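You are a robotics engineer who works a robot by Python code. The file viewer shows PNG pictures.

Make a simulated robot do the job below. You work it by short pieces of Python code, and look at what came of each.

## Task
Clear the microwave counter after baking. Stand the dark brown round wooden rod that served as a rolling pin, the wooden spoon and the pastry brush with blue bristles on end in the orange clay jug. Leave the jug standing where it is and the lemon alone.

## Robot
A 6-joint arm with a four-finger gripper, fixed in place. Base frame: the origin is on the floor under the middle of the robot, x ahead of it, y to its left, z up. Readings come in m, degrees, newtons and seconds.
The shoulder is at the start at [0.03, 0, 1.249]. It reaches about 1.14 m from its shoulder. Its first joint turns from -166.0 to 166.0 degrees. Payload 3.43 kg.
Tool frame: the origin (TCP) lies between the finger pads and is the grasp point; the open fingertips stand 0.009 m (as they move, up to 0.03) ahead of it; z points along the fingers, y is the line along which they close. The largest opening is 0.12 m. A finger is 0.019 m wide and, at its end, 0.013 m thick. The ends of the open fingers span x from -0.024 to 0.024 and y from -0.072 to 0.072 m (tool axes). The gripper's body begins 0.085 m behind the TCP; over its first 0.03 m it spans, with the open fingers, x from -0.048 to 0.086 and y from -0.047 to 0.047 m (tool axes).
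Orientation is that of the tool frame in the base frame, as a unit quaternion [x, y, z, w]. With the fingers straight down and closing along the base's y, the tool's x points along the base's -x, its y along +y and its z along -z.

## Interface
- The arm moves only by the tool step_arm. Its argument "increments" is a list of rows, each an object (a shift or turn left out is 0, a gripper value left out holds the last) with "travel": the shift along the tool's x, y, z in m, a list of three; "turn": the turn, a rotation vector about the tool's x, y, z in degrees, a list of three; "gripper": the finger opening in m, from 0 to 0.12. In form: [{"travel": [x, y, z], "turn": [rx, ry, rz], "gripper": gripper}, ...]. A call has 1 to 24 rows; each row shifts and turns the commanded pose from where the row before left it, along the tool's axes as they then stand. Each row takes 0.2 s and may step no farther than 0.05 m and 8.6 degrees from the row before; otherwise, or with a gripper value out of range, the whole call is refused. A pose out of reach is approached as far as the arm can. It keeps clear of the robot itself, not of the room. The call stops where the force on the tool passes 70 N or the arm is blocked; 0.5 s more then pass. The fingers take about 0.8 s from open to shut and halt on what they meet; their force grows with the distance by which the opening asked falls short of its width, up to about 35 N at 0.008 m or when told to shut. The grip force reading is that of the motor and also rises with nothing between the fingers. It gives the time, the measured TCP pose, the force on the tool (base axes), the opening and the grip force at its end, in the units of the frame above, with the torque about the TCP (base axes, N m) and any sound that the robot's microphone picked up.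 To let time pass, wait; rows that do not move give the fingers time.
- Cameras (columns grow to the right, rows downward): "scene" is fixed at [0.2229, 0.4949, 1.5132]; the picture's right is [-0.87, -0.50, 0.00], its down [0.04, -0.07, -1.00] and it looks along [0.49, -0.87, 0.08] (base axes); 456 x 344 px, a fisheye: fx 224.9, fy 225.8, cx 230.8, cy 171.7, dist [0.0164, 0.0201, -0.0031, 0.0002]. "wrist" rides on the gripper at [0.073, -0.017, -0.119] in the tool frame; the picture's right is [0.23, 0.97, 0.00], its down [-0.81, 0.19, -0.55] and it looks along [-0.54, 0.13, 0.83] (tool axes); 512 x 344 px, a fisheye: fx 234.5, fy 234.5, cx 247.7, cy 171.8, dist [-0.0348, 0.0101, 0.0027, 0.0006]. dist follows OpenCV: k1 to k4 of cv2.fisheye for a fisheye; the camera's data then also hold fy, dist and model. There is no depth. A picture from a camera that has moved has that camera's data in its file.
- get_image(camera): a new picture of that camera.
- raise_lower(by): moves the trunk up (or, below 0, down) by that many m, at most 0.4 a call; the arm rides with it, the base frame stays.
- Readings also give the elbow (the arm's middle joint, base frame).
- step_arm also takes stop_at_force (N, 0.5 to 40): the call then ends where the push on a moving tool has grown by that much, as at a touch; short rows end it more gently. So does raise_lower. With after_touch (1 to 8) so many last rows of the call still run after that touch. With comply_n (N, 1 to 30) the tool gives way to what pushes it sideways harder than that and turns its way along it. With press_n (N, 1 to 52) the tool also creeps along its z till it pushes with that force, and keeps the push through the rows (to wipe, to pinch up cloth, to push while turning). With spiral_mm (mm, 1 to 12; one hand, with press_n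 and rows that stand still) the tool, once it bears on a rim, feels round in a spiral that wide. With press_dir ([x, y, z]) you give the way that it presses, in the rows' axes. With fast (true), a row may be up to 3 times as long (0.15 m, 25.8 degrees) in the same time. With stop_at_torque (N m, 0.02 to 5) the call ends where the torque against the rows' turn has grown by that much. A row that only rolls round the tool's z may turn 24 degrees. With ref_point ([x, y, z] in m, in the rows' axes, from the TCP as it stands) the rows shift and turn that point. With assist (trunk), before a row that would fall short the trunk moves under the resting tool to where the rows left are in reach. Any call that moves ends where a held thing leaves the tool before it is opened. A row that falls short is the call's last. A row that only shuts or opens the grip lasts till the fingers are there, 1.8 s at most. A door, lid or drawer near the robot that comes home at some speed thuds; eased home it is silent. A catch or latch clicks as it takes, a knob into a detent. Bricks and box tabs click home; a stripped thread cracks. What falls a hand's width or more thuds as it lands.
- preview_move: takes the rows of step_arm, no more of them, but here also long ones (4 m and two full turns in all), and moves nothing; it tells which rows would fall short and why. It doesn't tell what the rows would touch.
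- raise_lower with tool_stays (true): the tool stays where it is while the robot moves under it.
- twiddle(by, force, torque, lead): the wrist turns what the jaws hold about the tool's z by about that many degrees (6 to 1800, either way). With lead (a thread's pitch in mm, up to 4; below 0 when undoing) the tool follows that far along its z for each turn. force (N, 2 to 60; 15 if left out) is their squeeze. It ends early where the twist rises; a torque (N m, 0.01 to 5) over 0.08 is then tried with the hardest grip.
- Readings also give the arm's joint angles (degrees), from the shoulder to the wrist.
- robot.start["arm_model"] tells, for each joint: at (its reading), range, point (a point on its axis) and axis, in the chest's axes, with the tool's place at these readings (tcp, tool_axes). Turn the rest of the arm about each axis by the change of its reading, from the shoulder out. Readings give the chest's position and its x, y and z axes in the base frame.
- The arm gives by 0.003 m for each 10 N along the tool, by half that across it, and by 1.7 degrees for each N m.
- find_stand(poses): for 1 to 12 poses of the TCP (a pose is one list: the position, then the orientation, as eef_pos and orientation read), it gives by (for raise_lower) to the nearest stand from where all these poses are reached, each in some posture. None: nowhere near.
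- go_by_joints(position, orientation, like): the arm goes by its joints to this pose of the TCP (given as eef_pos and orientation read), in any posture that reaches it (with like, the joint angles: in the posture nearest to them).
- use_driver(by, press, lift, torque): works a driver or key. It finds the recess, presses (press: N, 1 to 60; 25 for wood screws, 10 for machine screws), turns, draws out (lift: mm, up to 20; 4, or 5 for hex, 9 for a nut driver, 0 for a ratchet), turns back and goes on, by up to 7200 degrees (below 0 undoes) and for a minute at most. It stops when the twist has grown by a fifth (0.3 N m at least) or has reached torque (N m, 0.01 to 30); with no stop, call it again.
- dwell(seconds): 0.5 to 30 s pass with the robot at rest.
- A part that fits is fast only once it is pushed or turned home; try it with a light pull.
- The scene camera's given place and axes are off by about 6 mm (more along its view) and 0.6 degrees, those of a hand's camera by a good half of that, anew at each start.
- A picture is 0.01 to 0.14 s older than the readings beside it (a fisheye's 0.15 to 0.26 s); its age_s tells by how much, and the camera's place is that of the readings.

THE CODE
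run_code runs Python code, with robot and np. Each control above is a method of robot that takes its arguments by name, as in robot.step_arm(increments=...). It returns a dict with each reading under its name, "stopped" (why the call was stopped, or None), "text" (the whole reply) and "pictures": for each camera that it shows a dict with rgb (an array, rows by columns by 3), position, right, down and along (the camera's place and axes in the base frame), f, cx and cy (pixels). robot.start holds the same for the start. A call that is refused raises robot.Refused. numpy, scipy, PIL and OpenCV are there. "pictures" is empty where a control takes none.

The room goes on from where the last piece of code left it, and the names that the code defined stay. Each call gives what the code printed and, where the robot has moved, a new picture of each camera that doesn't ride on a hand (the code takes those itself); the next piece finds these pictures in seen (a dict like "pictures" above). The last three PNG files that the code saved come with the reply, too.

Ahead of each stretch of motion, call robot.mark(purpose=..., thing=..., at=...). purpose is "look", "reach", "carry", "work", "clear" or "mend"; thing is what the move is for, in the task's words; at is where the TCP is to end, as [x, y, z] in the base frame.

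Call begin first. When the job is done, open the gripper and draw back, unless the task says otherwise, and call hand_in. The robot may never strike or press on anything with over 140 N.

Request:
begin()

```text
The code runs in /workdir/runs/start0.
time_s: 0.0
eef_pos: [0.4659, -0.1013, 1.3837]
orientation: [0.0, 1.0, -0.001, -0.001]
wrist_force: [0.5, -0.8, 0.0]
ft_torque: [0.01, 0.01, 0.01]
opening: 0.1195
grip_force: 0.1
joint angles: [13.2, -5.3, 0.0, 95.4, 0.0, 90.0, -13.2]
elbow: [-0.0072, 0.0087, 1.6626]
trunk travel left (down, up): [-0.236, 0.304]
chest position: [0.0025, -0.0009, 1.2489]
chest axes: [[1.0, 0.0002, -0.0017], [-0.0002, 1.0, -0.0003], [0.0017, 0.0003, 1.0]]
at 0 s; pictures: scene
```

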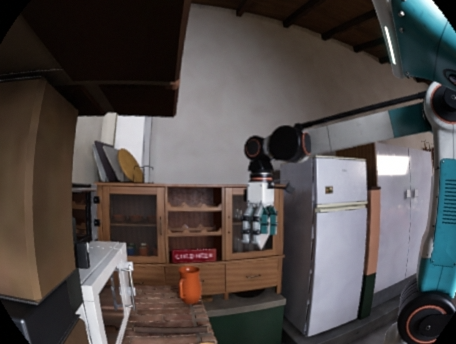

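```python
from PIL import Image
import cv2
print({k:v for k,v in robot.start.items() if k not in('pictures','text')})
s=robot.get_image(camera='scene'); w=robot.get_image(camera='wrist')
print(s['text']); print(w['text'])
S0=s['pictures']['scene']; W0=w['pictures']['wrist']
print({k:v for k,v in S0.items() if k!='rgb'}); print({k:v for k,v in W0.items() if k!='rgb'})
Image.fromarray(S0['rgb']).resize((1368,1032),Image.BICUBIC).save('s.png')
Image.fromarray(S0['rgb'][230:344,90:270]).resize((1440,912),Image.BICUBIC).save('s2.png')
Image.fromarray(W0['rgb']).resize((1536,1032),Image.BICUBIC).save('w.png')
```

```text
{'stopped': None, 'time_s': 0.0, 'eef_pos': [0.4659, -0.1013, 1.3837], 'orientation': [0.0, 1.0, -0.001, -0.001], 'wrist_force': [0.5, -0.8, 0.0], 'ft_torque': [0.01, 0.01, 0.01], 'opening': 0.1195, 'grip_force': 0.1, 'joint angles': [13.2, -5.3, 0.0, 95.4, 0.0, 90.0, -13.2], 'elbow': [-0.0072, 0.0087, 1.6626], 'trunk travel left (down, up)': [-0.236, 0.304], 'chest position': [0.0025, -0.0009, 1.2489], 'chest axes': [[1.0, 0.0002, -0.0017], [-0.0002, 1.0, -0.0003], [0.0017, 0.0003, 1.0]], 'arm_model': {'at': [13.21, -5.3, 0.0, 95.44, 0.0, 89.95, -13.22], 'range': [[-164.0, 164.0], [-52.0, 84.0], [0.0, 0.0], [28.0, 167.0], [-164.0, 164.0], [-115.0, 115.0], [-172.0, 172.0]], 'point': [[0.0281, -0.0003, -0.1742], [0.0278, -0.0003, 0.0008], [0.0164, 0.0023, 0.125], [-0.0103, 0.0083, 0.4149], [0.3619, -0.079, 0.3792], [0.4592, -0.1018, 0.3793], [0.4594, -0.1018, 0.3143]], 'axis': [[0.0017, 0.0003, -1.0], [0.0, 0.0, 0.0], [0.0, 0.0, 0.0], [0.0, 0.0, 0.0], [0.9736, -0.2285, 0.0016], [0.2285, 0.9736, 0.0007], [0.0025, 0.0002, -1.0]], 'slides': [False, False, False, False, False, False, False], 'tcp': [0.4598, -0.1018, 0.1363], 'tool_axes': [[-1.0, -0.0002, -0.0025],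 [-0.0002, 1.0, 0.0002], [0.0025, 0.0002, -1.0]]}}
taken
taken
{'position': array([0.2229, 0.4949, 1.5132]), 'right': array([-0.8685, -0.4958,  0.    ]), 'down': array([ 0.0388, -0.068 , -0.9969]), 'along': array([ 0.4942, -0.8658,  0.0783]), 'f': 224.9, 'cx': 230.8, 'cy': 171.7, 'fy': 225.8, 'dist': array([ 0.0164,  0.0201, -0.0031,  0.0002]), 'model': 'fisheye', 'age_s': 0.208}
{'position': array([ 0.3927, -0.1178,  1.5021]), 'right': array([-2.296e-01,  9.733e-01,  7.000e-04]), 'down': array([0.8119, 0.1913, 0.5516]), 'along': array([ 0.5367,  0.1272, -0.8342]), 'f': 234.5, 'cx': 247.7, 'cy': 171.8, 'fy': 234.5, 'dist': array([-0.0348,  0.0101,  0.0027,  0.0006]), 'model': 'fisheye', 'age_s': 0.222}
at 0 s; pictures: s.png, s2.png, w.png
```

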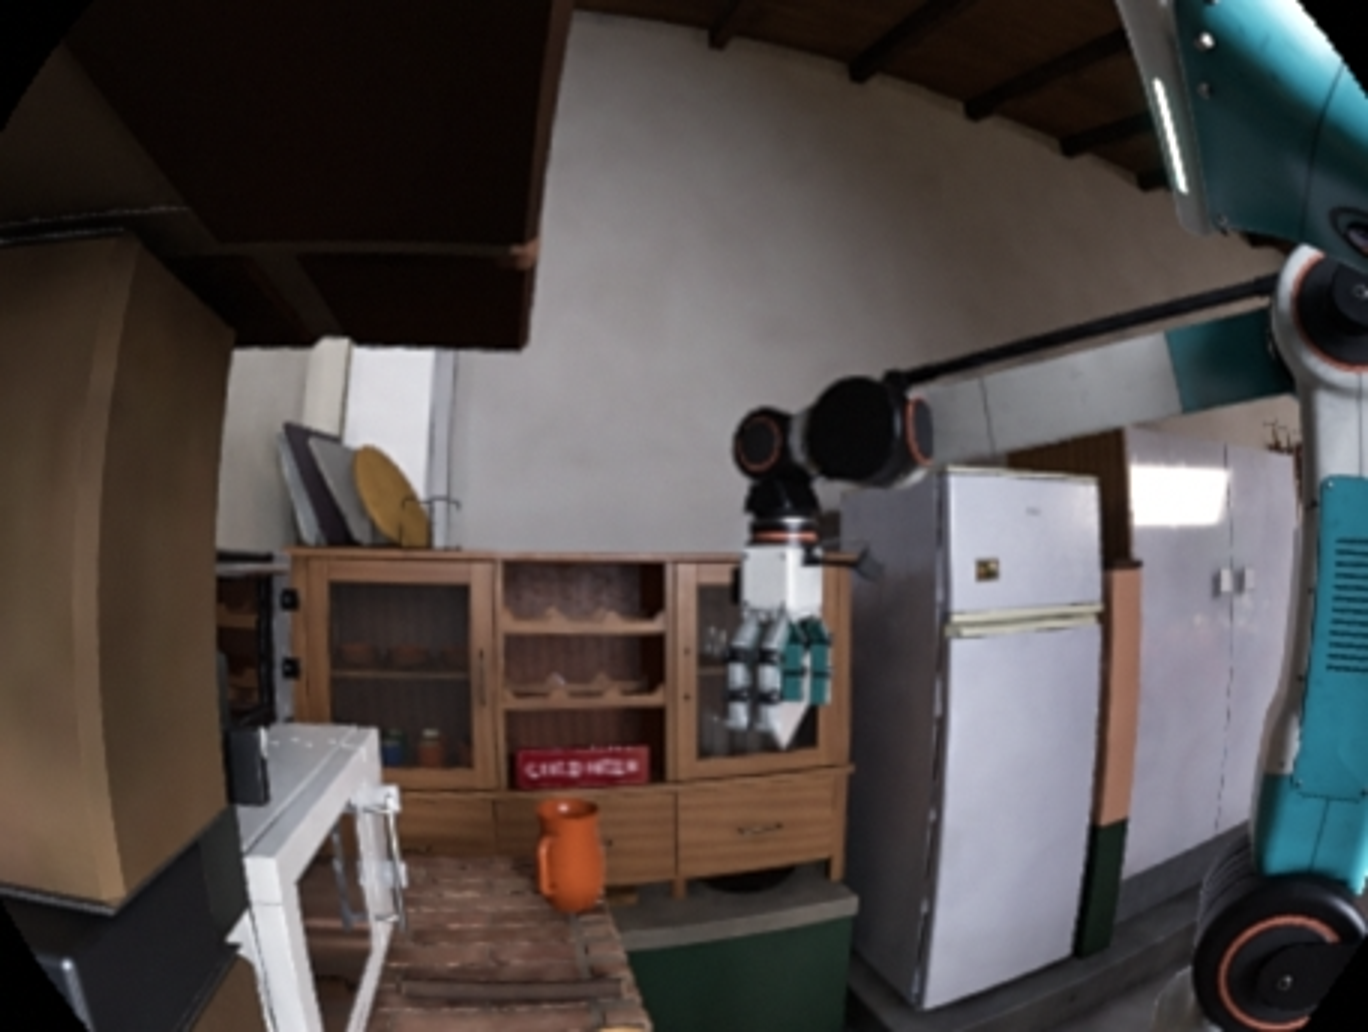

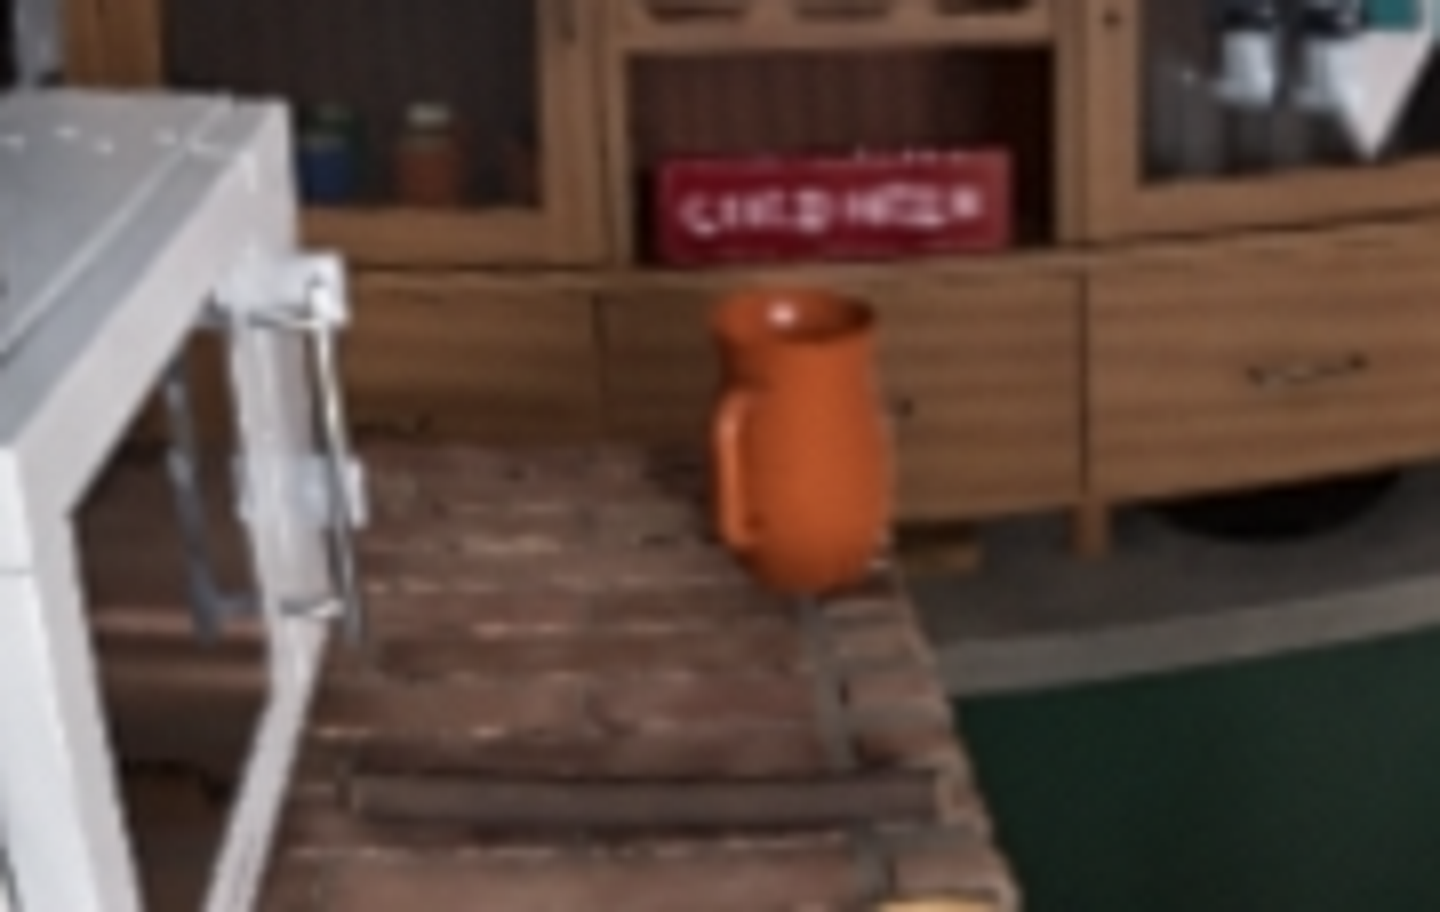

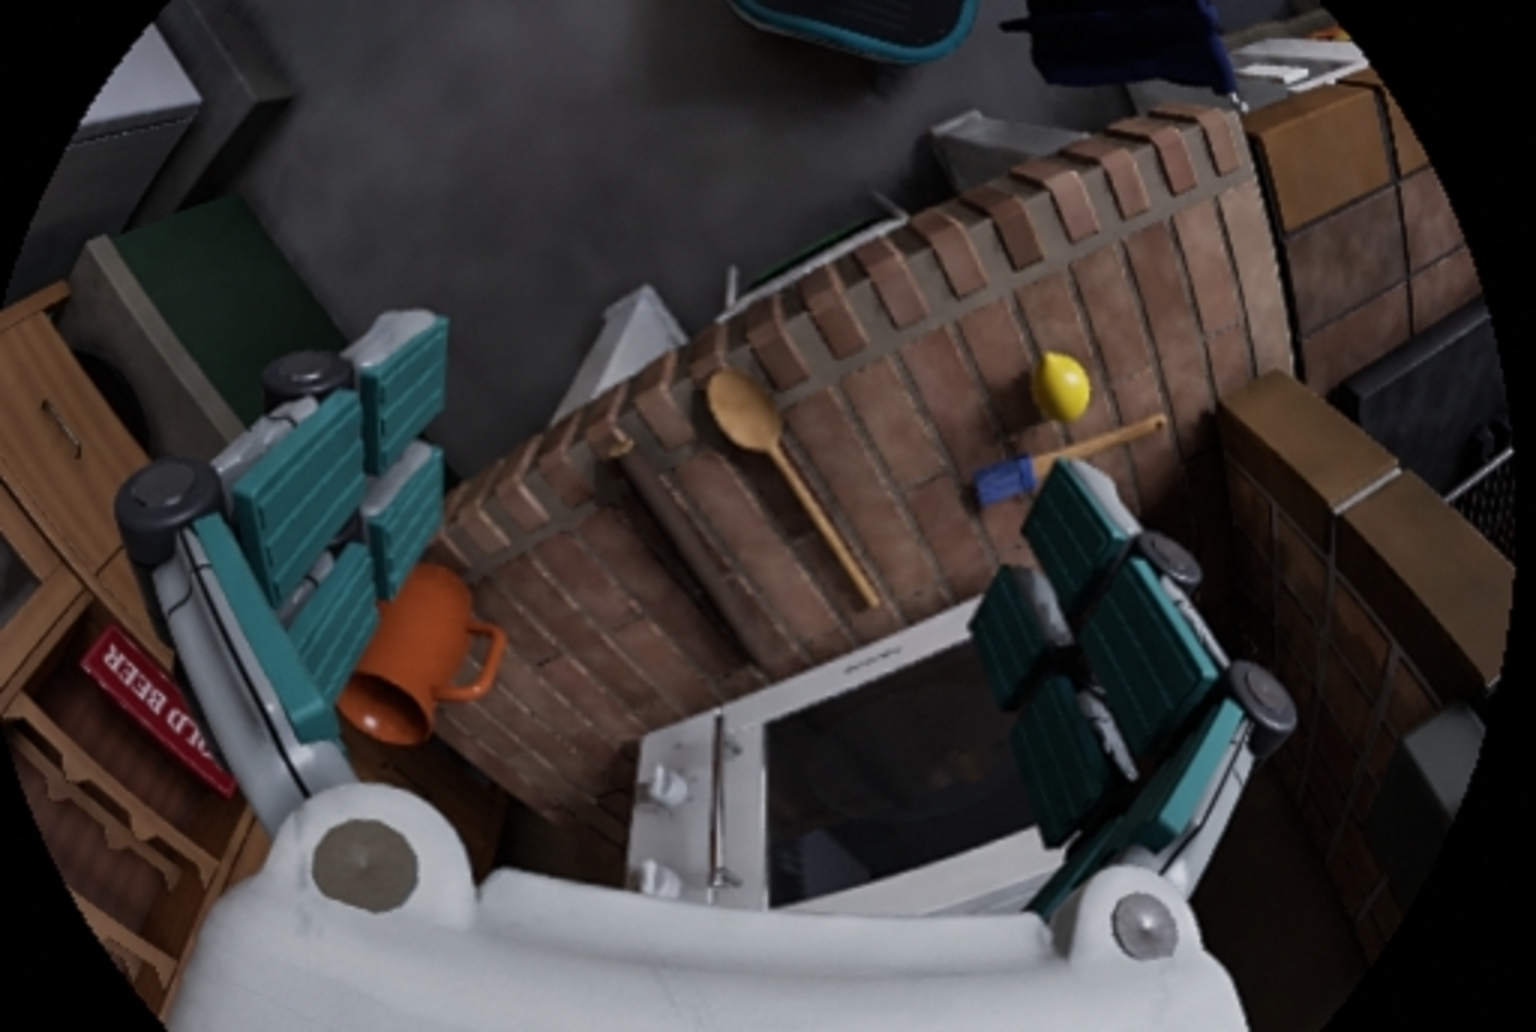

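```python
from scipy.spatial.transform import Rotation as Rot
from scipy.optimize import least_squares
np.set_printoptions(precision=4,suppress=True)
def ray(P,u,v):
    K=np.array([[P['f'],0,P['cx']],[0,P['fy'],P['cy']],[0,0,1.]])
    x=(u-P['cx'])/P['f']; y=(v-P['cy'])/P['fy']
    td=np.hypot(x,y); k=P['dist']; t=td
    for i in range(30):
        f=t*(1+k[0]*t**2+k[1]*t**4+k[2]*t**6+k[3]*t**8)-td
        df=1+3*k[0]*t**2+5*k[1]*t**4+7*k[2]*t**6+9*k[3]*t**8
        t-=f/df
    s=np.sin(t)/max(td,1e-9)
    d=x*s*np.array(P['right'])+y*s*np.array(P['down'])+np.cos(t)*np.array(P['along'])
    return d/np.linalg.norm(d)
def proj(P,X):
    X=np.atleast_2d(X)-np.array(P['position'])
    x=X@P['right']; y=X@P['down']; z=X@P['along']
    r=np.hypot(x,y); t=np.arctan2(r,z); k=P['dist']
    td=t*(1+k[0]*t**2+k[1]*t**4+k[2]*t**6+k[3]*t**8)
    return np.stack([P['cx']+P['f']*td*x/np.maximum(r,1e-9),P['cy']+P['fy']*td*y/np.maximum(r,1e-9)],1)
def onz(P,u,v,z):
    d=ray(P,u,v); o=np.array(P['position']); return o+d*(z-o[2])/d[2]
def tri(obs):
    A=np.zeros((3,3));b=np.zeros(3)
    for P,u,v in obs:
        d=ray(P,u,v);M=np.eye(3)-np.outer(d,d);A+=M;b+=M@P['position']
    X=np.linalg.solve(A,b)
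    return X,[np.round(proj(P,X)[0]-[u,v],1) for P,u,v in obs]
from PIL import ImageDraw
def crop(P,x0,y0,x1,y1,s,name,gamma=1.0,pts=None,grid=10):
    a=P['rgb'][y0:y1,x0:x1].astype(float)/255
    a=(a**gamma*255).astype(np.uint8)
    im=Image.fromarray(a).resize(((x1-x0)*s,(y1-y0)*s),Image.BICUBIC)
    d=ImageDraw.Draw(im)
    if grid:
        for x in range((x0//grid+1)*grid,x1,grid):
            X=(x-x0+.5)*s; d.line([X,0,X,8],fill='yellow'); d.text((X+2,8),str(x),fill='yellow')
        for y in range((y0//grid+1)*grid,y1,grid):
            Y=(y-y0+.5)*s; d.line([0,Y,8,Y],fill='yellow'); d.text((10,Y-4),str(y),fill='yellow')
    if pts is not None:
        for u,v in pts:
            X=(u-x0+.5)*s;Y=(v-y0+.5)*s; d.ellipse([X-1.5,Y-1.5,X+1.5,Y+1.5],fill='lime')
    im.save(name)
crop(W0,100,110,300,270,7,'w.png',0.7)
crop(W0,280,100,420,220,9,'w2.png',0.7)
crop(S0,110,250,230,344,11,'s2.png',0.7)
```

```text
at 0 s; pictures: w.png, w2.png, s2.png
```

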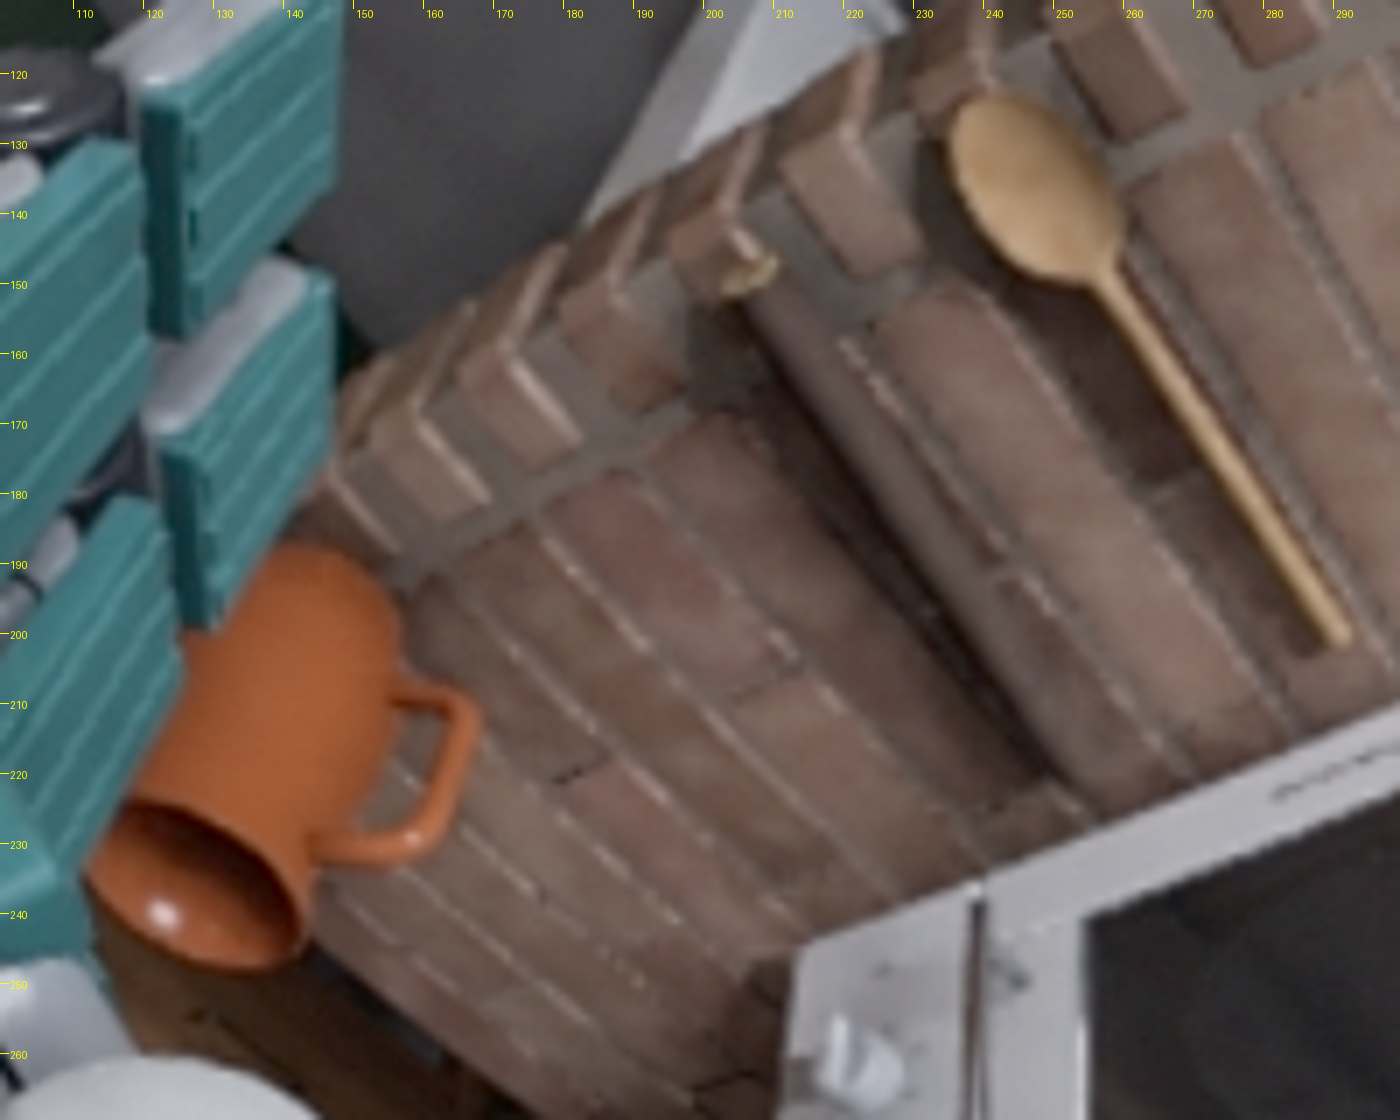

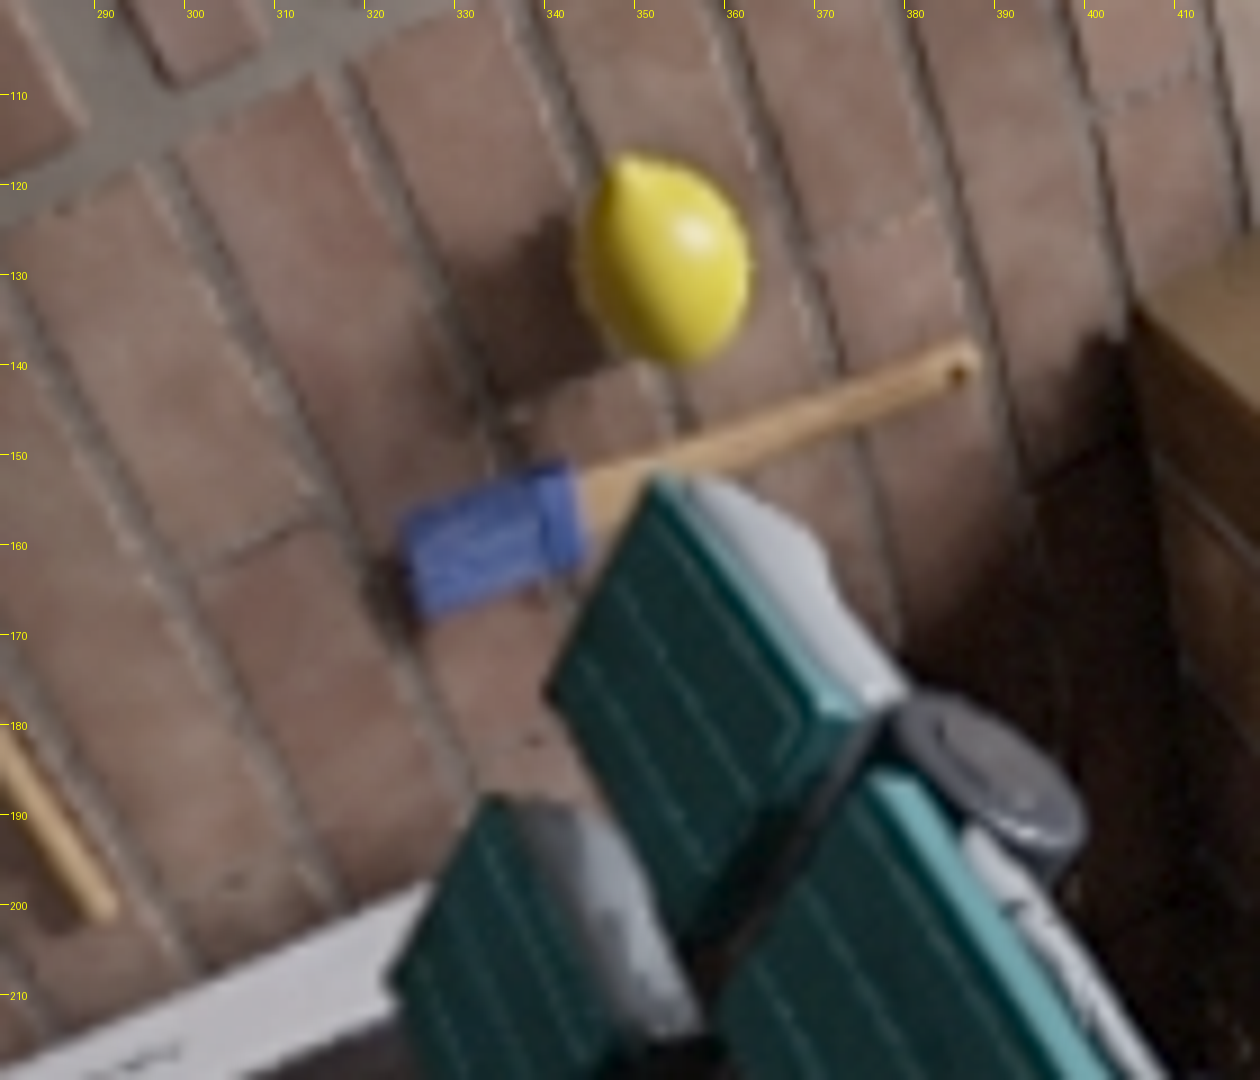

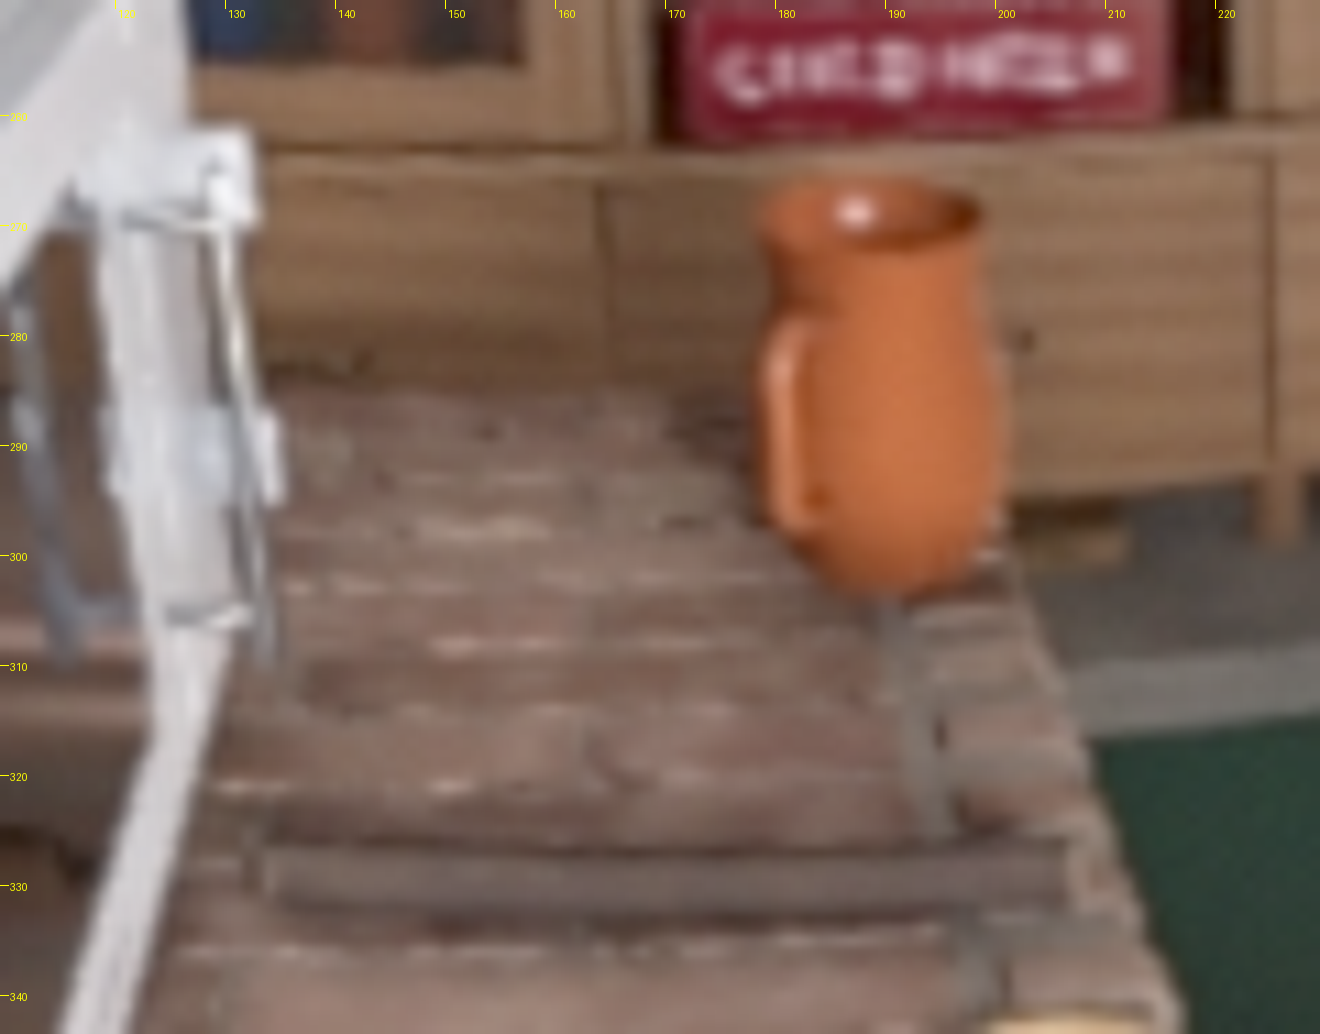

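```python
print('rod near',tri([(W0,206.5,148.5),(S0,207,329)]))
print('rod far',tri([(W0,255,219),(S0,134,329)]))
print('jug rim',tri([(W0,127.5,236),(S0,188.7,269)]))
print('jug handle top',tri([(W0,159,230),(S0,181.5,281)]))
print('jug handle bot',tri([(W0,166,211),(S0,181.5,296)]))
print('mw handle bot',tri([(W0,239,238),(S0,133.5,309.5)]))
print('mw handle top',tri([(W0,238,297),(S0,129,265)]))
print('mw corner',tri([(W0,214,244),(S0,130,309)]))
def top(P,z,x0,x1,y0,y1,res=0.001,gamma=0.7):
    # image: up=+x, right=-y
    xs=np.arange(x1,x0,-res); ys=np.arange(y1,y0,-res)
    X,Y=np.meshgrid(xs,ys,indexing='ij')
    uv=proj(P,np.stack([X.ravel(),Y.ravel(),np.full(X.size,z)],1)).reshape(*X.shape,2).astype(np.float32)
    a=cv2.remap(P['rgb'],uv[...,0],uv[...,1],cv2.INTER_CUBIC)
    a=((a/255.)**gamma*255).astype(np.uint8)
    im=Image.fromarray(a); d=ImageDraw.Draw(im)
    st=0.05 if res>0.0005 else 0.02
    for x in np.arange(np.ceil(x0/st)*st,x1,st):
        r=(x1-x)/res; d.line([0,r,10,r],fill='yellow'); d.text((12,r-4),'%.2f'%x,fill='yellow')
        for y in np.arange(np.ceil(y0/st)*st,y1,st):
            c=(y1-y)/res; d.point([c,r],fill='lime');d.point([c+1,r],fill='lime')
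    for y in np.arange(np.ceil(y0/st)*st,y1,st):
        c=(y1-y)/res; d.line([c,0,c,10],fill='yellow'); d.text((c-8,12),'%.2f'%y,fill='yellow')
    return im
top(W0,0.95,0.25,1.15,-0.75,0.6).save('w.png')
top(S0,0.95,0.25,1.15,-0.75,0.6).save('s2.png')
```

```text
rod near (array([ 0.704 , -0.1585,  0.9464]), [array([0. , 0.6]), array([0.3, 0.2])])
rod far (array([0.9276, 0.0338, 0.9482]), [array([0. , 0.2]), array([0.1, 0.1])])
jug rim (array([ 0.9476, -0.3476,  1.1072]), [array([-0. ,  0.4]), array([0.2, 0.2])])
jug handle top (array([ 0.9139, -0.2527,  1.0815]), [array([0. , 0.2]), array([0.1, 0.1])])
jug handle bot (array([ 0.9181, -0.253 ,  0.999 ]), [array([0. , 0.7]), array([0.3, 0.3])])
mw handle bot (array([ 0.9741, -0.0094,  1.0039]), [array([0. , 0.6]), array([0.3, 0.4])])
mw handle top (array([ 0.9739, -0.0073,  1.2133]), [array([ 0.1, -1.6]), array([-0.4, -1.1])])
mw corner (array([ 1.1169, -0.0812,  0.9256]), [array([ 0., -1.]), array([-0.5, -0.7])])
at 0 s; pictures: w.png, s2.png
```

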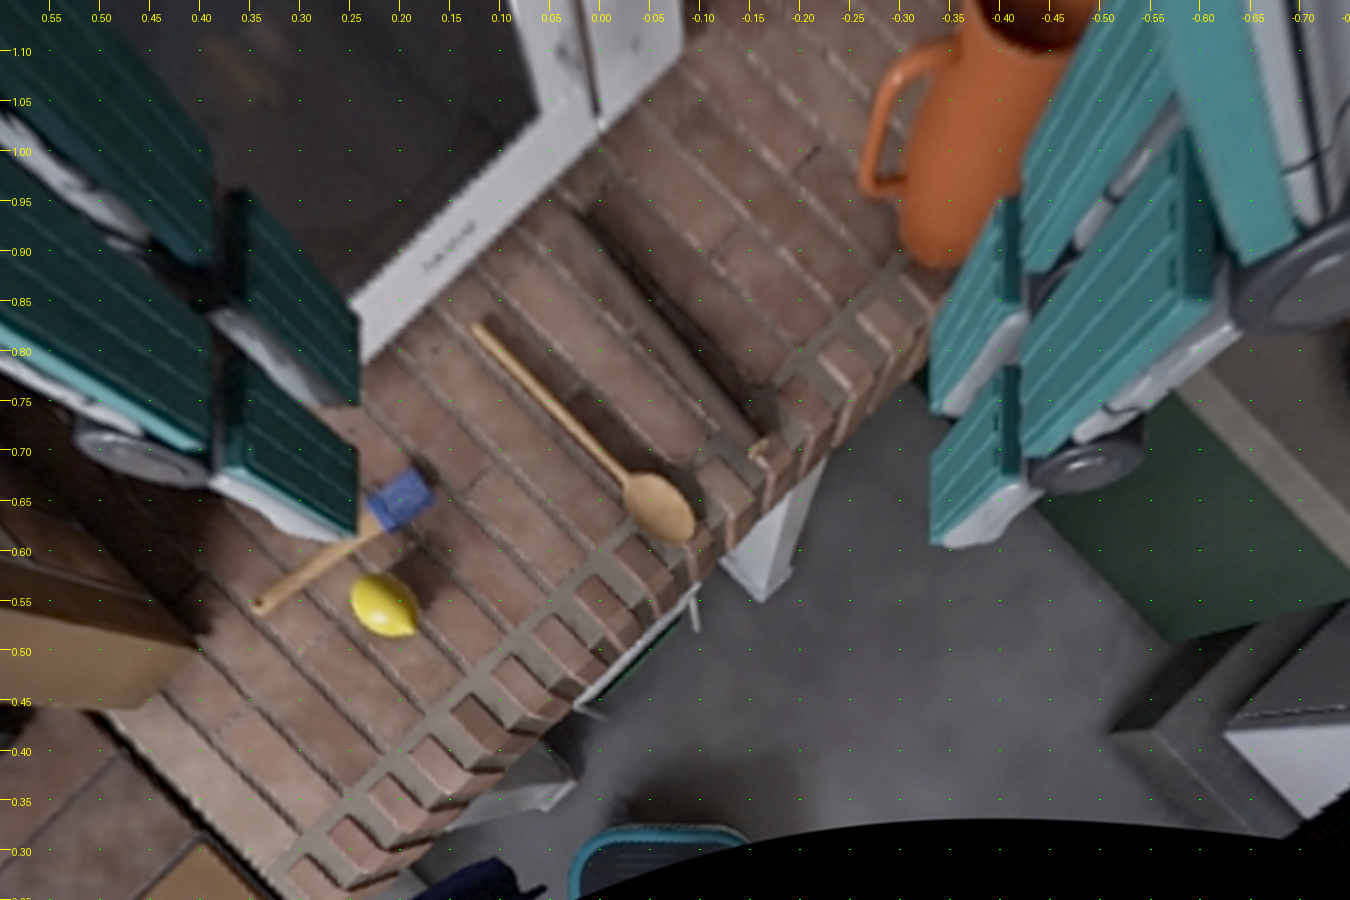

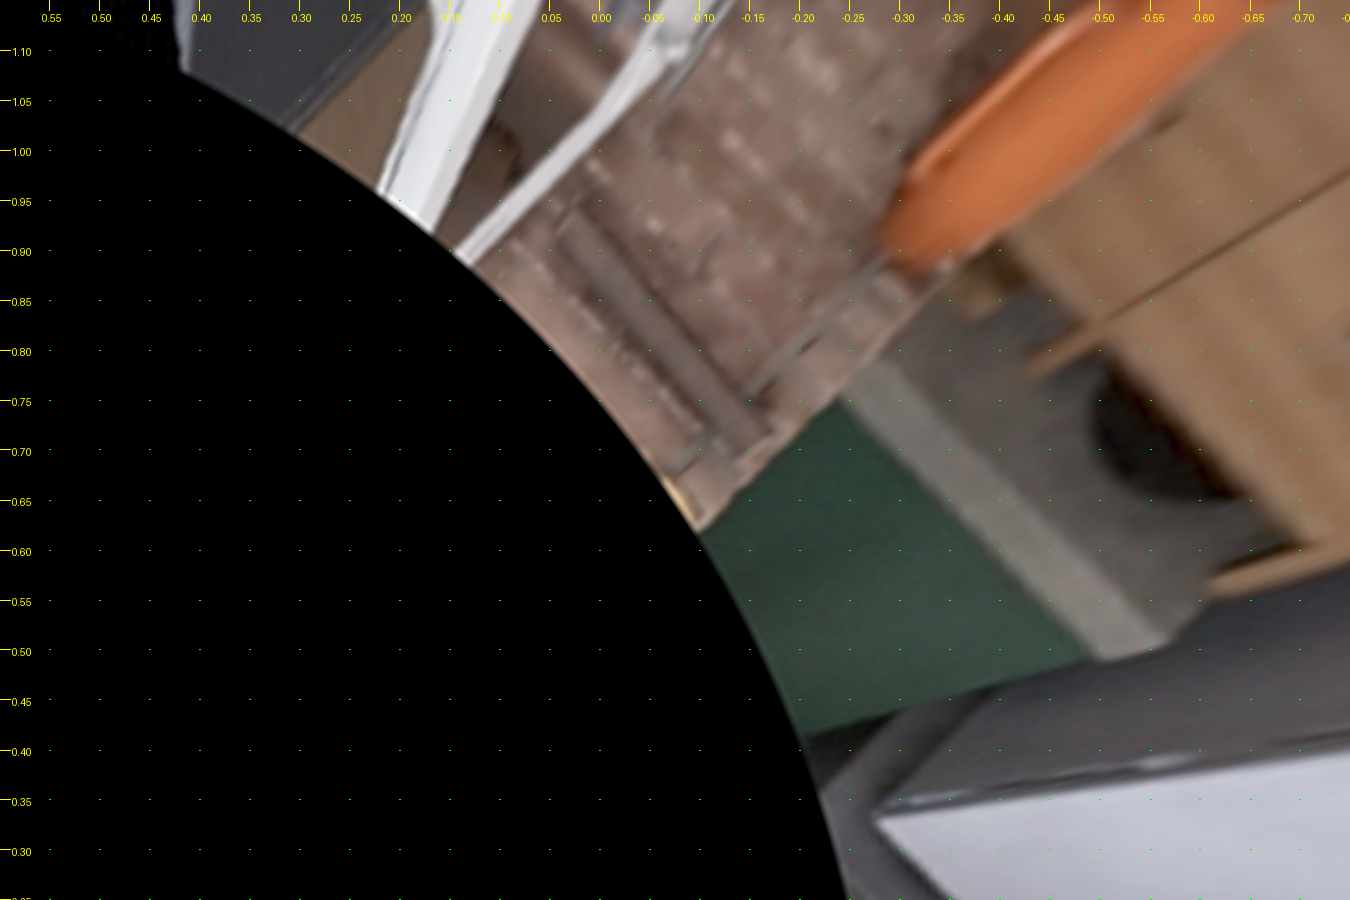

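```python
from scipy.spatial.transform import Slerp
def unit(v): v=np.array(v,float); return v/np.linalg.norm(v)
def dirv(deg): return np.array([np.cos(np.radians(deg)),np.sin(np.radians(deg)),0.])
UP=np.array([0,0,1.])
def Rxz(x,z):
    z=unit(z); x=unit(np.array(x)-z*np.dot(x,z)); return Rot.from_matrix(np.stack([x,np.cross(z,x),z],1))
SH=np.array([0.0303,-0.0012,1.2497]); L1=0.416; L2=0.4822; OFF=0.0357; L3=0.243
def ik(p,R,sh=SH):
    M=R.as_matrix(); w=np.array(p)-L3*M[:,2]; d=w-sh
    az=np.arctan2(d[1],d[0]); r=np.hypot(d[0],d[1]); D=np.linalg.norm(d)
    Lf=np.hypot(L2,OFF); o=np.arctan2(OFF,L2)
    e=np.arccos(np.clip((D*D-L1*L1-Lf*Lf)/(2*L1*Lf),-1,1))
    q2=np.arctan2(r,d[2])-np.arctan2(Lf*np.sin(e),L1+Lf*np.cos(e)); q4=e-o
    F=(Rot.from_euler('z',az)*Rot.from_euler('y',q2+q4))
    a=(F.inv()*R).as_euler('ZYZ',degrees=True)
    el=sh+L1*(np.sin(q2)*dirv(np.degrees(az))+np.cos(q2)*UP)
    return np.round([-np.degrees(az),np.degrees(q2),np.degrees(q4),*a],1),np.round(el,3),np.round(w,3)
last=robot.start
def cur(): return np.array(last['eef_pos']),Rot.from_quat(last['orientation'])
print(ik(*cur()))
def rows_from(poses,start=None,grips=None):
    p0,R0=start or cur(); rows=[]
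    for i,(p,R) in enumerate(poses):
        r={'travel':[float(v) for v in R0.inv().apply(np.array(p)-p0)],'turn':[float(v) for v in (R0.inv()*R).as_rotvec(degrees=True)]}
        if grips is not None: r['gripper']=float(grips[i] if np.ndim(grips) else grips)
        rows.append(r); p0,R0=np.array(p),R
    return rows
def ease(n,a=0.25,b=0.25):
    t=(np.arange(n)+.5)/n; v=np.minimum(1,np.minimum((t+.02)/max(a,1e-6),(1-t+.02)/max(b,1e-6))); return np.cumsum(v)/v.sum()
def line(p1,R1,n,start=None,a=.25,b=.25):
    p0,R0=start or cur(); rv=(R0.inv()*R1).as_rotvec()
    return [(p0+(np.array(p1)-p0)*s,R0*Rot.from_rotvec(rv*s)) for s in ease(n,a,b)]
def mx(rows): return round(max(np.linalg.norm(r['travel']) for r in rows),4),round(max(np.linalg.norm(r['turn']) for r in rows),2)
def go(rows,**k):
    global last
    last=robot.step_arm(increments=rows,**k); print(last['text']); return last
def pics():
    return robot.get_image(camera='scene')['pictures']['scene'],robot.get_image(camera='wrist')['pictures']['wrist']
a=dirv(40.7); Rg=Rxz(-a,-UP); pg=np.array([0.704,-0.1585,0.965])+0.075*a
print(pg,ik(pg,Rg))
J=np.array([0.948,-0.348,1.107])
for phi in(-35,-45,-55,-65):
    for z in(1.15,1.37): print(phi,z,ik([J[0],J[1],z]-0.02*dirv(phi),Rxz(UP,dirv(phi))))
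print(robot.preview_move(increments=rows_from([(pg+[0,0,.13],Rg),(pg,Rg),(pg+[0,0,.13],Rg),([.935,-.333,1.37],Rxz(UP,dirv(-50))),([.935,-.333,1.15],Rxz(UP,dirv(-50)))]))['text'])
# hood and pillar
for uv in[(78,112),(175,115),(177,85),(75,268),(42,78),(38,300),(125,243),(82,285),(93,285)]:
    d=ray(S0,*uv); print(uv,np.degrees(np.arctan2(d[1],d[0])).round(1),np.degrees(np.arcsin(d[2])).round(1))
for uv in[(405.5,134),(426,124),(445,171),(466,157),(497,231)]:
    print(uv,onz(W0,*uv,0.933),ray(W0,*uv))
```

```text
(array([ 12.9,  -4.8,  95. ,  -0.1,  89.9, -12.9]), array([-0.004,  0.007,  1.664]), array([ 0.466, -0.101,  1.627]))
[ 0.7609 -0.1096  0.965 ] (array([  8.4,  55.5,  65.3,   0. ,  59.2, -49.1]), array([ 0.369, -0.051,  1.486]), array([ 0.761, -0.11 ,  1.208]))
-35 1.15 (array([  15.6,   59.5,   66.2, -148.9,   40. ,  -24.8]), array([ 0.376, -0.098,  1.461]), array([ 0.733, -0.197,  1.15 ]))
-35 1.37 (array([  15.6,   42.8,   65.5, -131.7,   26.4,  -45.2]), array([ 0.302, -0.077,  1.555]), array([ 0.733, -0.197,  1.37 ]))
-45 1.15 (array([  12.4,   61.9,   61.6, -130.8,   45.4,  -39.1]), array([ 0.389, -0.08 ,  1.446]), array([ 0.762, -0.162,  1.15 ]))
-45 1.37 (array([  12.4,   45.5,   60.9, -113.9,   36.1,  -61.2]), array([ 0.32 , -0.065,  1.541]), array([ 0.762, -0.162,  1.37 ]))
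-55 1.15 (array([   9.7,   65.5,   54.6, -116.4,   52.5,  -50.9]), array([ 0.403, -0.065,  1.422]), array([ 0.797, -0.133,  1.15 ]))
-55 1.37 (array([   9.7,   49.8,   53.8, -103.1,   46.9,  -71.2]), array([ 0.344, -0.055,  1.518]), array([ 0.797, -0.133,  1.37 ]))
-65 1.15 (array([   7.7,   70.7,   44.5, -105.2,   60.8,  -60.8]), array([ 0.419, -0.054,  1.387]), array([ 0.837, -0.11 ,  1.15 ]))
-65 1.37 (array([  7.7,  55.8,  43.6, -96. ,  57.8, -78.9]), array([ 0.371, -0.047,  1.484]), array([ 0.837, -0.11 ,  1.37 ]))
would fall short: row 1, 2, 3, 4, 5 (row 1: the arm would meet the robot's body; short by 0.327 m and 33.0 degrees; another posture of the arm reaches the last pose; with assist the robot looks for a place from which the rows are in reach)
(78, 112) -20.3 17.3
(175, 115) -45.5 18.5
(177, 85) -45.4 26.0
(75, 268) -20.2 -18.7
(42, 78) -9.7 23.4
(38, 300) -9.9 -24.8
(125, 243) -33.2 -13.3
(82, 285) -21.4 -22.6
(93, 285) -24.1 -22.8
(405.5, 134) [0.5062 0.4197 0.933 ] [ 0.1435  0.6796 -0.7195]
(426, 124) [0.4454 0.4892 0.933 ] [ 0.0633  0.728  -0.6826]
(445, 171) [0.5748 0.734  0.933 ] [ 0.175   0.8187 -0.5469]
(466, 157) [0.4808 0.8301 0.933 ] [ 0.0794  0.8547 -0.5131]
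(497, 231) [0.8537 2.0258 0.933 ] [ 0.2035  0.9463 -0.2512]
at 0 s; pictures: scene
```

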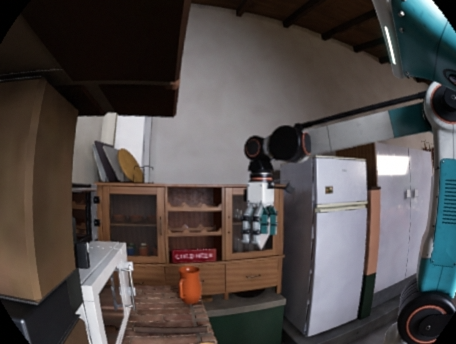

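```python
p0,R0=cur()
def pv(poses,start=None):
    r=robot.preview_move(increments=rows_from(poses,start)); return r['text']
r=robot.preview_move(increments=rows_from([(pg+[0,0,.13],Rg)])); print({k:v for k,v in r.items() if k!='pictures'})
print('fine',pv(line(pg+[0,0,.13],Rg,12)))
for d in([.05,0,0],[.1,0,0],[.2,0,0],[.3,0,0],[0,0,-.1],[0,0,-.3],[0,.2,0],[0,-.2,0],[.1,0,-.1],[.3,0,-.29]):
    print(d,ik(p0+d,R0)[0],pv([(p0+d,R0)]))
print('turn',pv([(p0,Rg)]))
def P7(p,R): return [float(v) for v in list(p)+list(R.as_quat())]
print(robot.find_stand(poses=[P7(pg,Rg),P7([.935,-.333,1.37],Rxz(UP,dirv(-50))),P7([.935,-.333,1.15],Rxz(UP,dirv(-50)))]))
```

```text
{'stopped': None, 'text': "would fall short: row 1 (row 1: the arm would meet the robot's body; short by 0.327 m and 33.0 degrees; another posture of the arm reaches the last pose; with assist the robot looks for a place from which the rows are in reach)", 'would fall short': "row 1 (row 1: the arm would meet the robot's body; short by 0.327 m and 33.0 degrees; another posture of the arm reaches the last pose; with assist the robot looks for a place from which the rows are in reach)"}
fine would fall short: row 4, 5, 6, 7, 8 (row 4: the arm would meet the robot's body; short by 0.034 m and 3.0 degrees; another posture of the arm reaches the last pose; with assist the robot looks for a place from which the rows are in reach)
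[0.05, 0, 0] [ 11.6   2.   88.4  -0.1  89.7 -11.6] every row is in reach
[0.1, 0, 0] [ 10.5   8.7  81.1  -0.1  90.3 -10.5] would fall short: row 1 (row 1: the arm would meet the robot's body; short by 0.031 m and 0.0 degrees; another posture of the arm reaches the last pose; with assist the robot looks for a place from which the rows are in reach)
[0.2, 0, 0] [ 8.9 22.7 63.9 -0.1 93.5 -8.9] would fall short: row 1 (row 1: the arm would meet the robot's body; short by 0.13 m and 0.0 degrees; another posture of the arm reaches the last pose; with assist the robot looks for a place from which the rows are in reach)
[0.3, 0, 0] [  7.7  39.1  40.2  -0.1 100.8  -7.7] would fall short: row 1 (row 1: the arm would meet the robot's body; short by 0.23 m and 0.0 degrees; another posture of the arm reaches the last pose; with assist the robot looks for a place from which the rows are in reach)
[0, 0, -0.1] [ 12.9  -2.2 104.6  -0.1  77.7 -12.8] every row is in reach
[0, 0, -0.3] [ 12.9  12.9 115.7  -0.2  51.5 -12.8] every row is in reach
[0, 0.2, 0] [-13.   -4.8  95.   -0.1  89.9  13. ] every row is in reach
[0, -0.2, 0] [ 34.5   6.5  83.6  -0.2  90.  -34.5] every row is in reach
[0.1, 0, -0.1] [ 10.5  11.1  90.4  -0.1  78.6 -10.5] would fall short: row 1 (row 1: the arm would meet the robot's body; short by 0.056 m and 0.0 degrees; another posture of the arm reaches the last pose; with assist the robot looks for a place from which the rows are in reach)
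[0.3, 0, -0.29] [ 7.7 46.6 63.5 -0.1 70.  -7.7] would fall short: row 1 (row 1: the arm would meet the robot's body; short by 0.333 m and 0.0 degrees; another posture of the arm reaches the last pose; with assist the robot looks for a place from which the rows are in reach)
turn every row is in reach
{'stopped': None, 'text': 'by: 0.0', 'by': 0.0, 'pictures': {}}
at 0 s; pictures: scene
```

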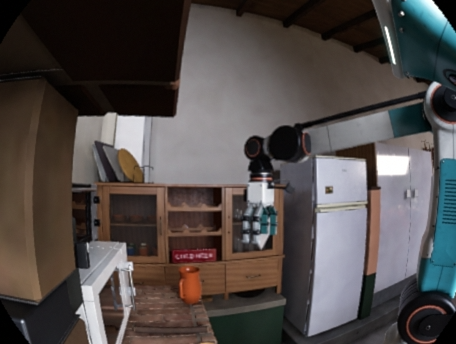

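```python
pre=pg+[0,0,.13]
for d in([0,0,-.1],[0,0,-.15],[0,0,-.2],[0,0,-.25],[0,0,-.3],[0.05,-.05,-.05],[0.05,-.1,-.05],[0.05,-.15,-.05],[0,-.2,0],[0.05,.05,-.05],[0.06,.1,-.05],[0.06,.15,-.05],[0.05,.2,-.05],[0.03,-.05,-.15],[0.03,.05,-.15]):
    print(d,ik(p0+d,R0)[0],pv([(p0+d,R0),(pre,Rg)])[:130])
```

```text
[0, 0, -0.1] [ 12.9  -2.2 104.6  -0.1  77.7 -12.8] every row is in reach
[0, 0, -0.15] [ 12.9   0.3 108.5  -0.1  71.3 -12.8] every row is in reach
[0, 0, -0.2] [ 12.9   3.7 111.6  -0.2  64.8 -12.8] every row is in reach
[0, 0, -0.25] [ 12.9   7.8 114.1  -0.2  58.2 -12.8] every row is in reach
[0, 0, -0.3] [ 12.9  12.9 115.7  -0.2  51.5 -12.8] every row is in reach
[0.05, -0.05, -0.05] [ 17.1   4.6  91.7  -0.1  83.9 -17.1] every row is in reach
[0.05, -0.1, -0.05] [ 22.3   6.9  89.2  -0.2  84.  -22.3] every row is in reach
[0.05, -0.15, -0.05] [ 27.2   9.7  86.   -0.2  84.4 -27.2] every row is in reach
[0, -0.2, 0] [ 34.5   6.5  83.6  -0.2  90.  -34.5] every row is in reach
[0.05, 0.05, -0.05] [ 5.8  1.8 94.5 -0.1 83.8 -5.8] would fall short: row 2 (row 2: the arm would meet the robot's body; short by 0.34 m and 40.0 degrees; another posture of the arm 
[0.06, 0.1, -0.05] [-0.   2.9 93.5 -0.1 83.8  0.1] would fall short: row 1, 2 (row 1: the arm would meet the robot's body; short by 0.008 m and 0.0 degrees; another posture of the a
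[0.06, 0.15, -0.05] [-5.8  3.2 93.1 -0.1 83.8  5.8] would fall short: row 1, 2 (row 1: the arm would meet the robot's body; short by 0.019 m and 0.0 degrees; another posture of the a
[0.05, 0.2, -0.05] [-11.7   2.9  93.4  -0.1  83.8  11.7] would fall short: row 1, 2 (row 1: the arm would meet the robot's body; short by 0.019 m and 0.0 degrees; another posture of the a
[0.03, -0.05, -0.15] [ 17.8   6.  102.5  -0.2  71.6 -17.7] every row is in reach
[0.03, 0.05, -0.15] [  6.1   3.2 105.5  -0.1  71.4  -6. ] would fall short: row 1, 2 (row 1: the arm would meet the robot's body; short by 0.016 m and 0.0 degrees; another posture of the a
at 0 s; pictures: scene
```

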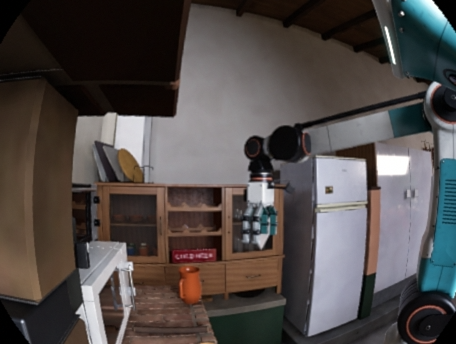

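```python
def bez(ctrl,R1,n,start=None,a=.25,b=.25,r0=0.,r1=1.):
    p0,R0=start or cur(); C=np.array([p0]+[np.array(c,float) for c in ctrl]); rv=(R0.inv()*R1).as_rotvec()
    t=np.linspace(0,1,400)[:,None,None]; B=np.repeat(C[None],400,0)
    while B.shape[1]>1: B=B[:,:-1]*(1-t)+B[:,1:]*t
    B=B[:,0]; L=np.r_[0,np.cumsum(np.linalg.norm(np.diff(B,axis=0),axis=1))]; L/=L[-1]
    return [(np.array([np.interp(s,L,B[:,k]) for k in range(3)]),R0*Rot.from_rotvec(rv*np.clip((s-r0)/(r1-r0),0,1))) for s in ease(n,a,b)]
pre=pg+[0,0,.11]
path=bez([p0+[.12,-.09,-.11],pre],Rg,14)
rows=rows_from(path,grips=0.06); print(mx(rows))
t=robot.preview_move(increments=rows)['text']; print(t)
if t.startswith('every'):
    robot.mark(purpose='reach',thing='dark brown round wooden rod',at=[float(v) for v in pg])
    go(rows); S1,W1=pics()
    crop(W1,0,0,512,344,3,'w.png',0.7,grid=20,pts=proj(W1,[[.704,-.1585,.9464],[.9276,.0338,.9482]]))
```

```text
(np.float64(0.0397), np.float64(3.68))
every row is in reach
time_s: 4.0
eef_pos: [0.7583, -0.1097, 1.0758]
orientation: [-0.348, 0.938, 0.001, 0.001]
wrist_force: [-0.2, 0.5, -0.2]
ft_torque: [-0.01, -0.03, 0.02]
opening: 0.0596
grip_force: 0.0
joint angles: [8.6, 47.8, 0.0, 122.6, 0.2, 89.6, -49.3]
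elbow: [0.3335, -0.049, 1.5284]
joints allow a turn about the tool's z of: [220.0, -120.0]
trunk travel left (down, up): [-0.236, 0.304]
chest position: [0.0043, 0.0006, 1.248]
chest axes: [[1.0, 0.0, -0.0039], [0.0, 1.0, -0.0001], [0.0039, 0.0001, 1.0]]
at 4 s; pictures: scene, w.png
```

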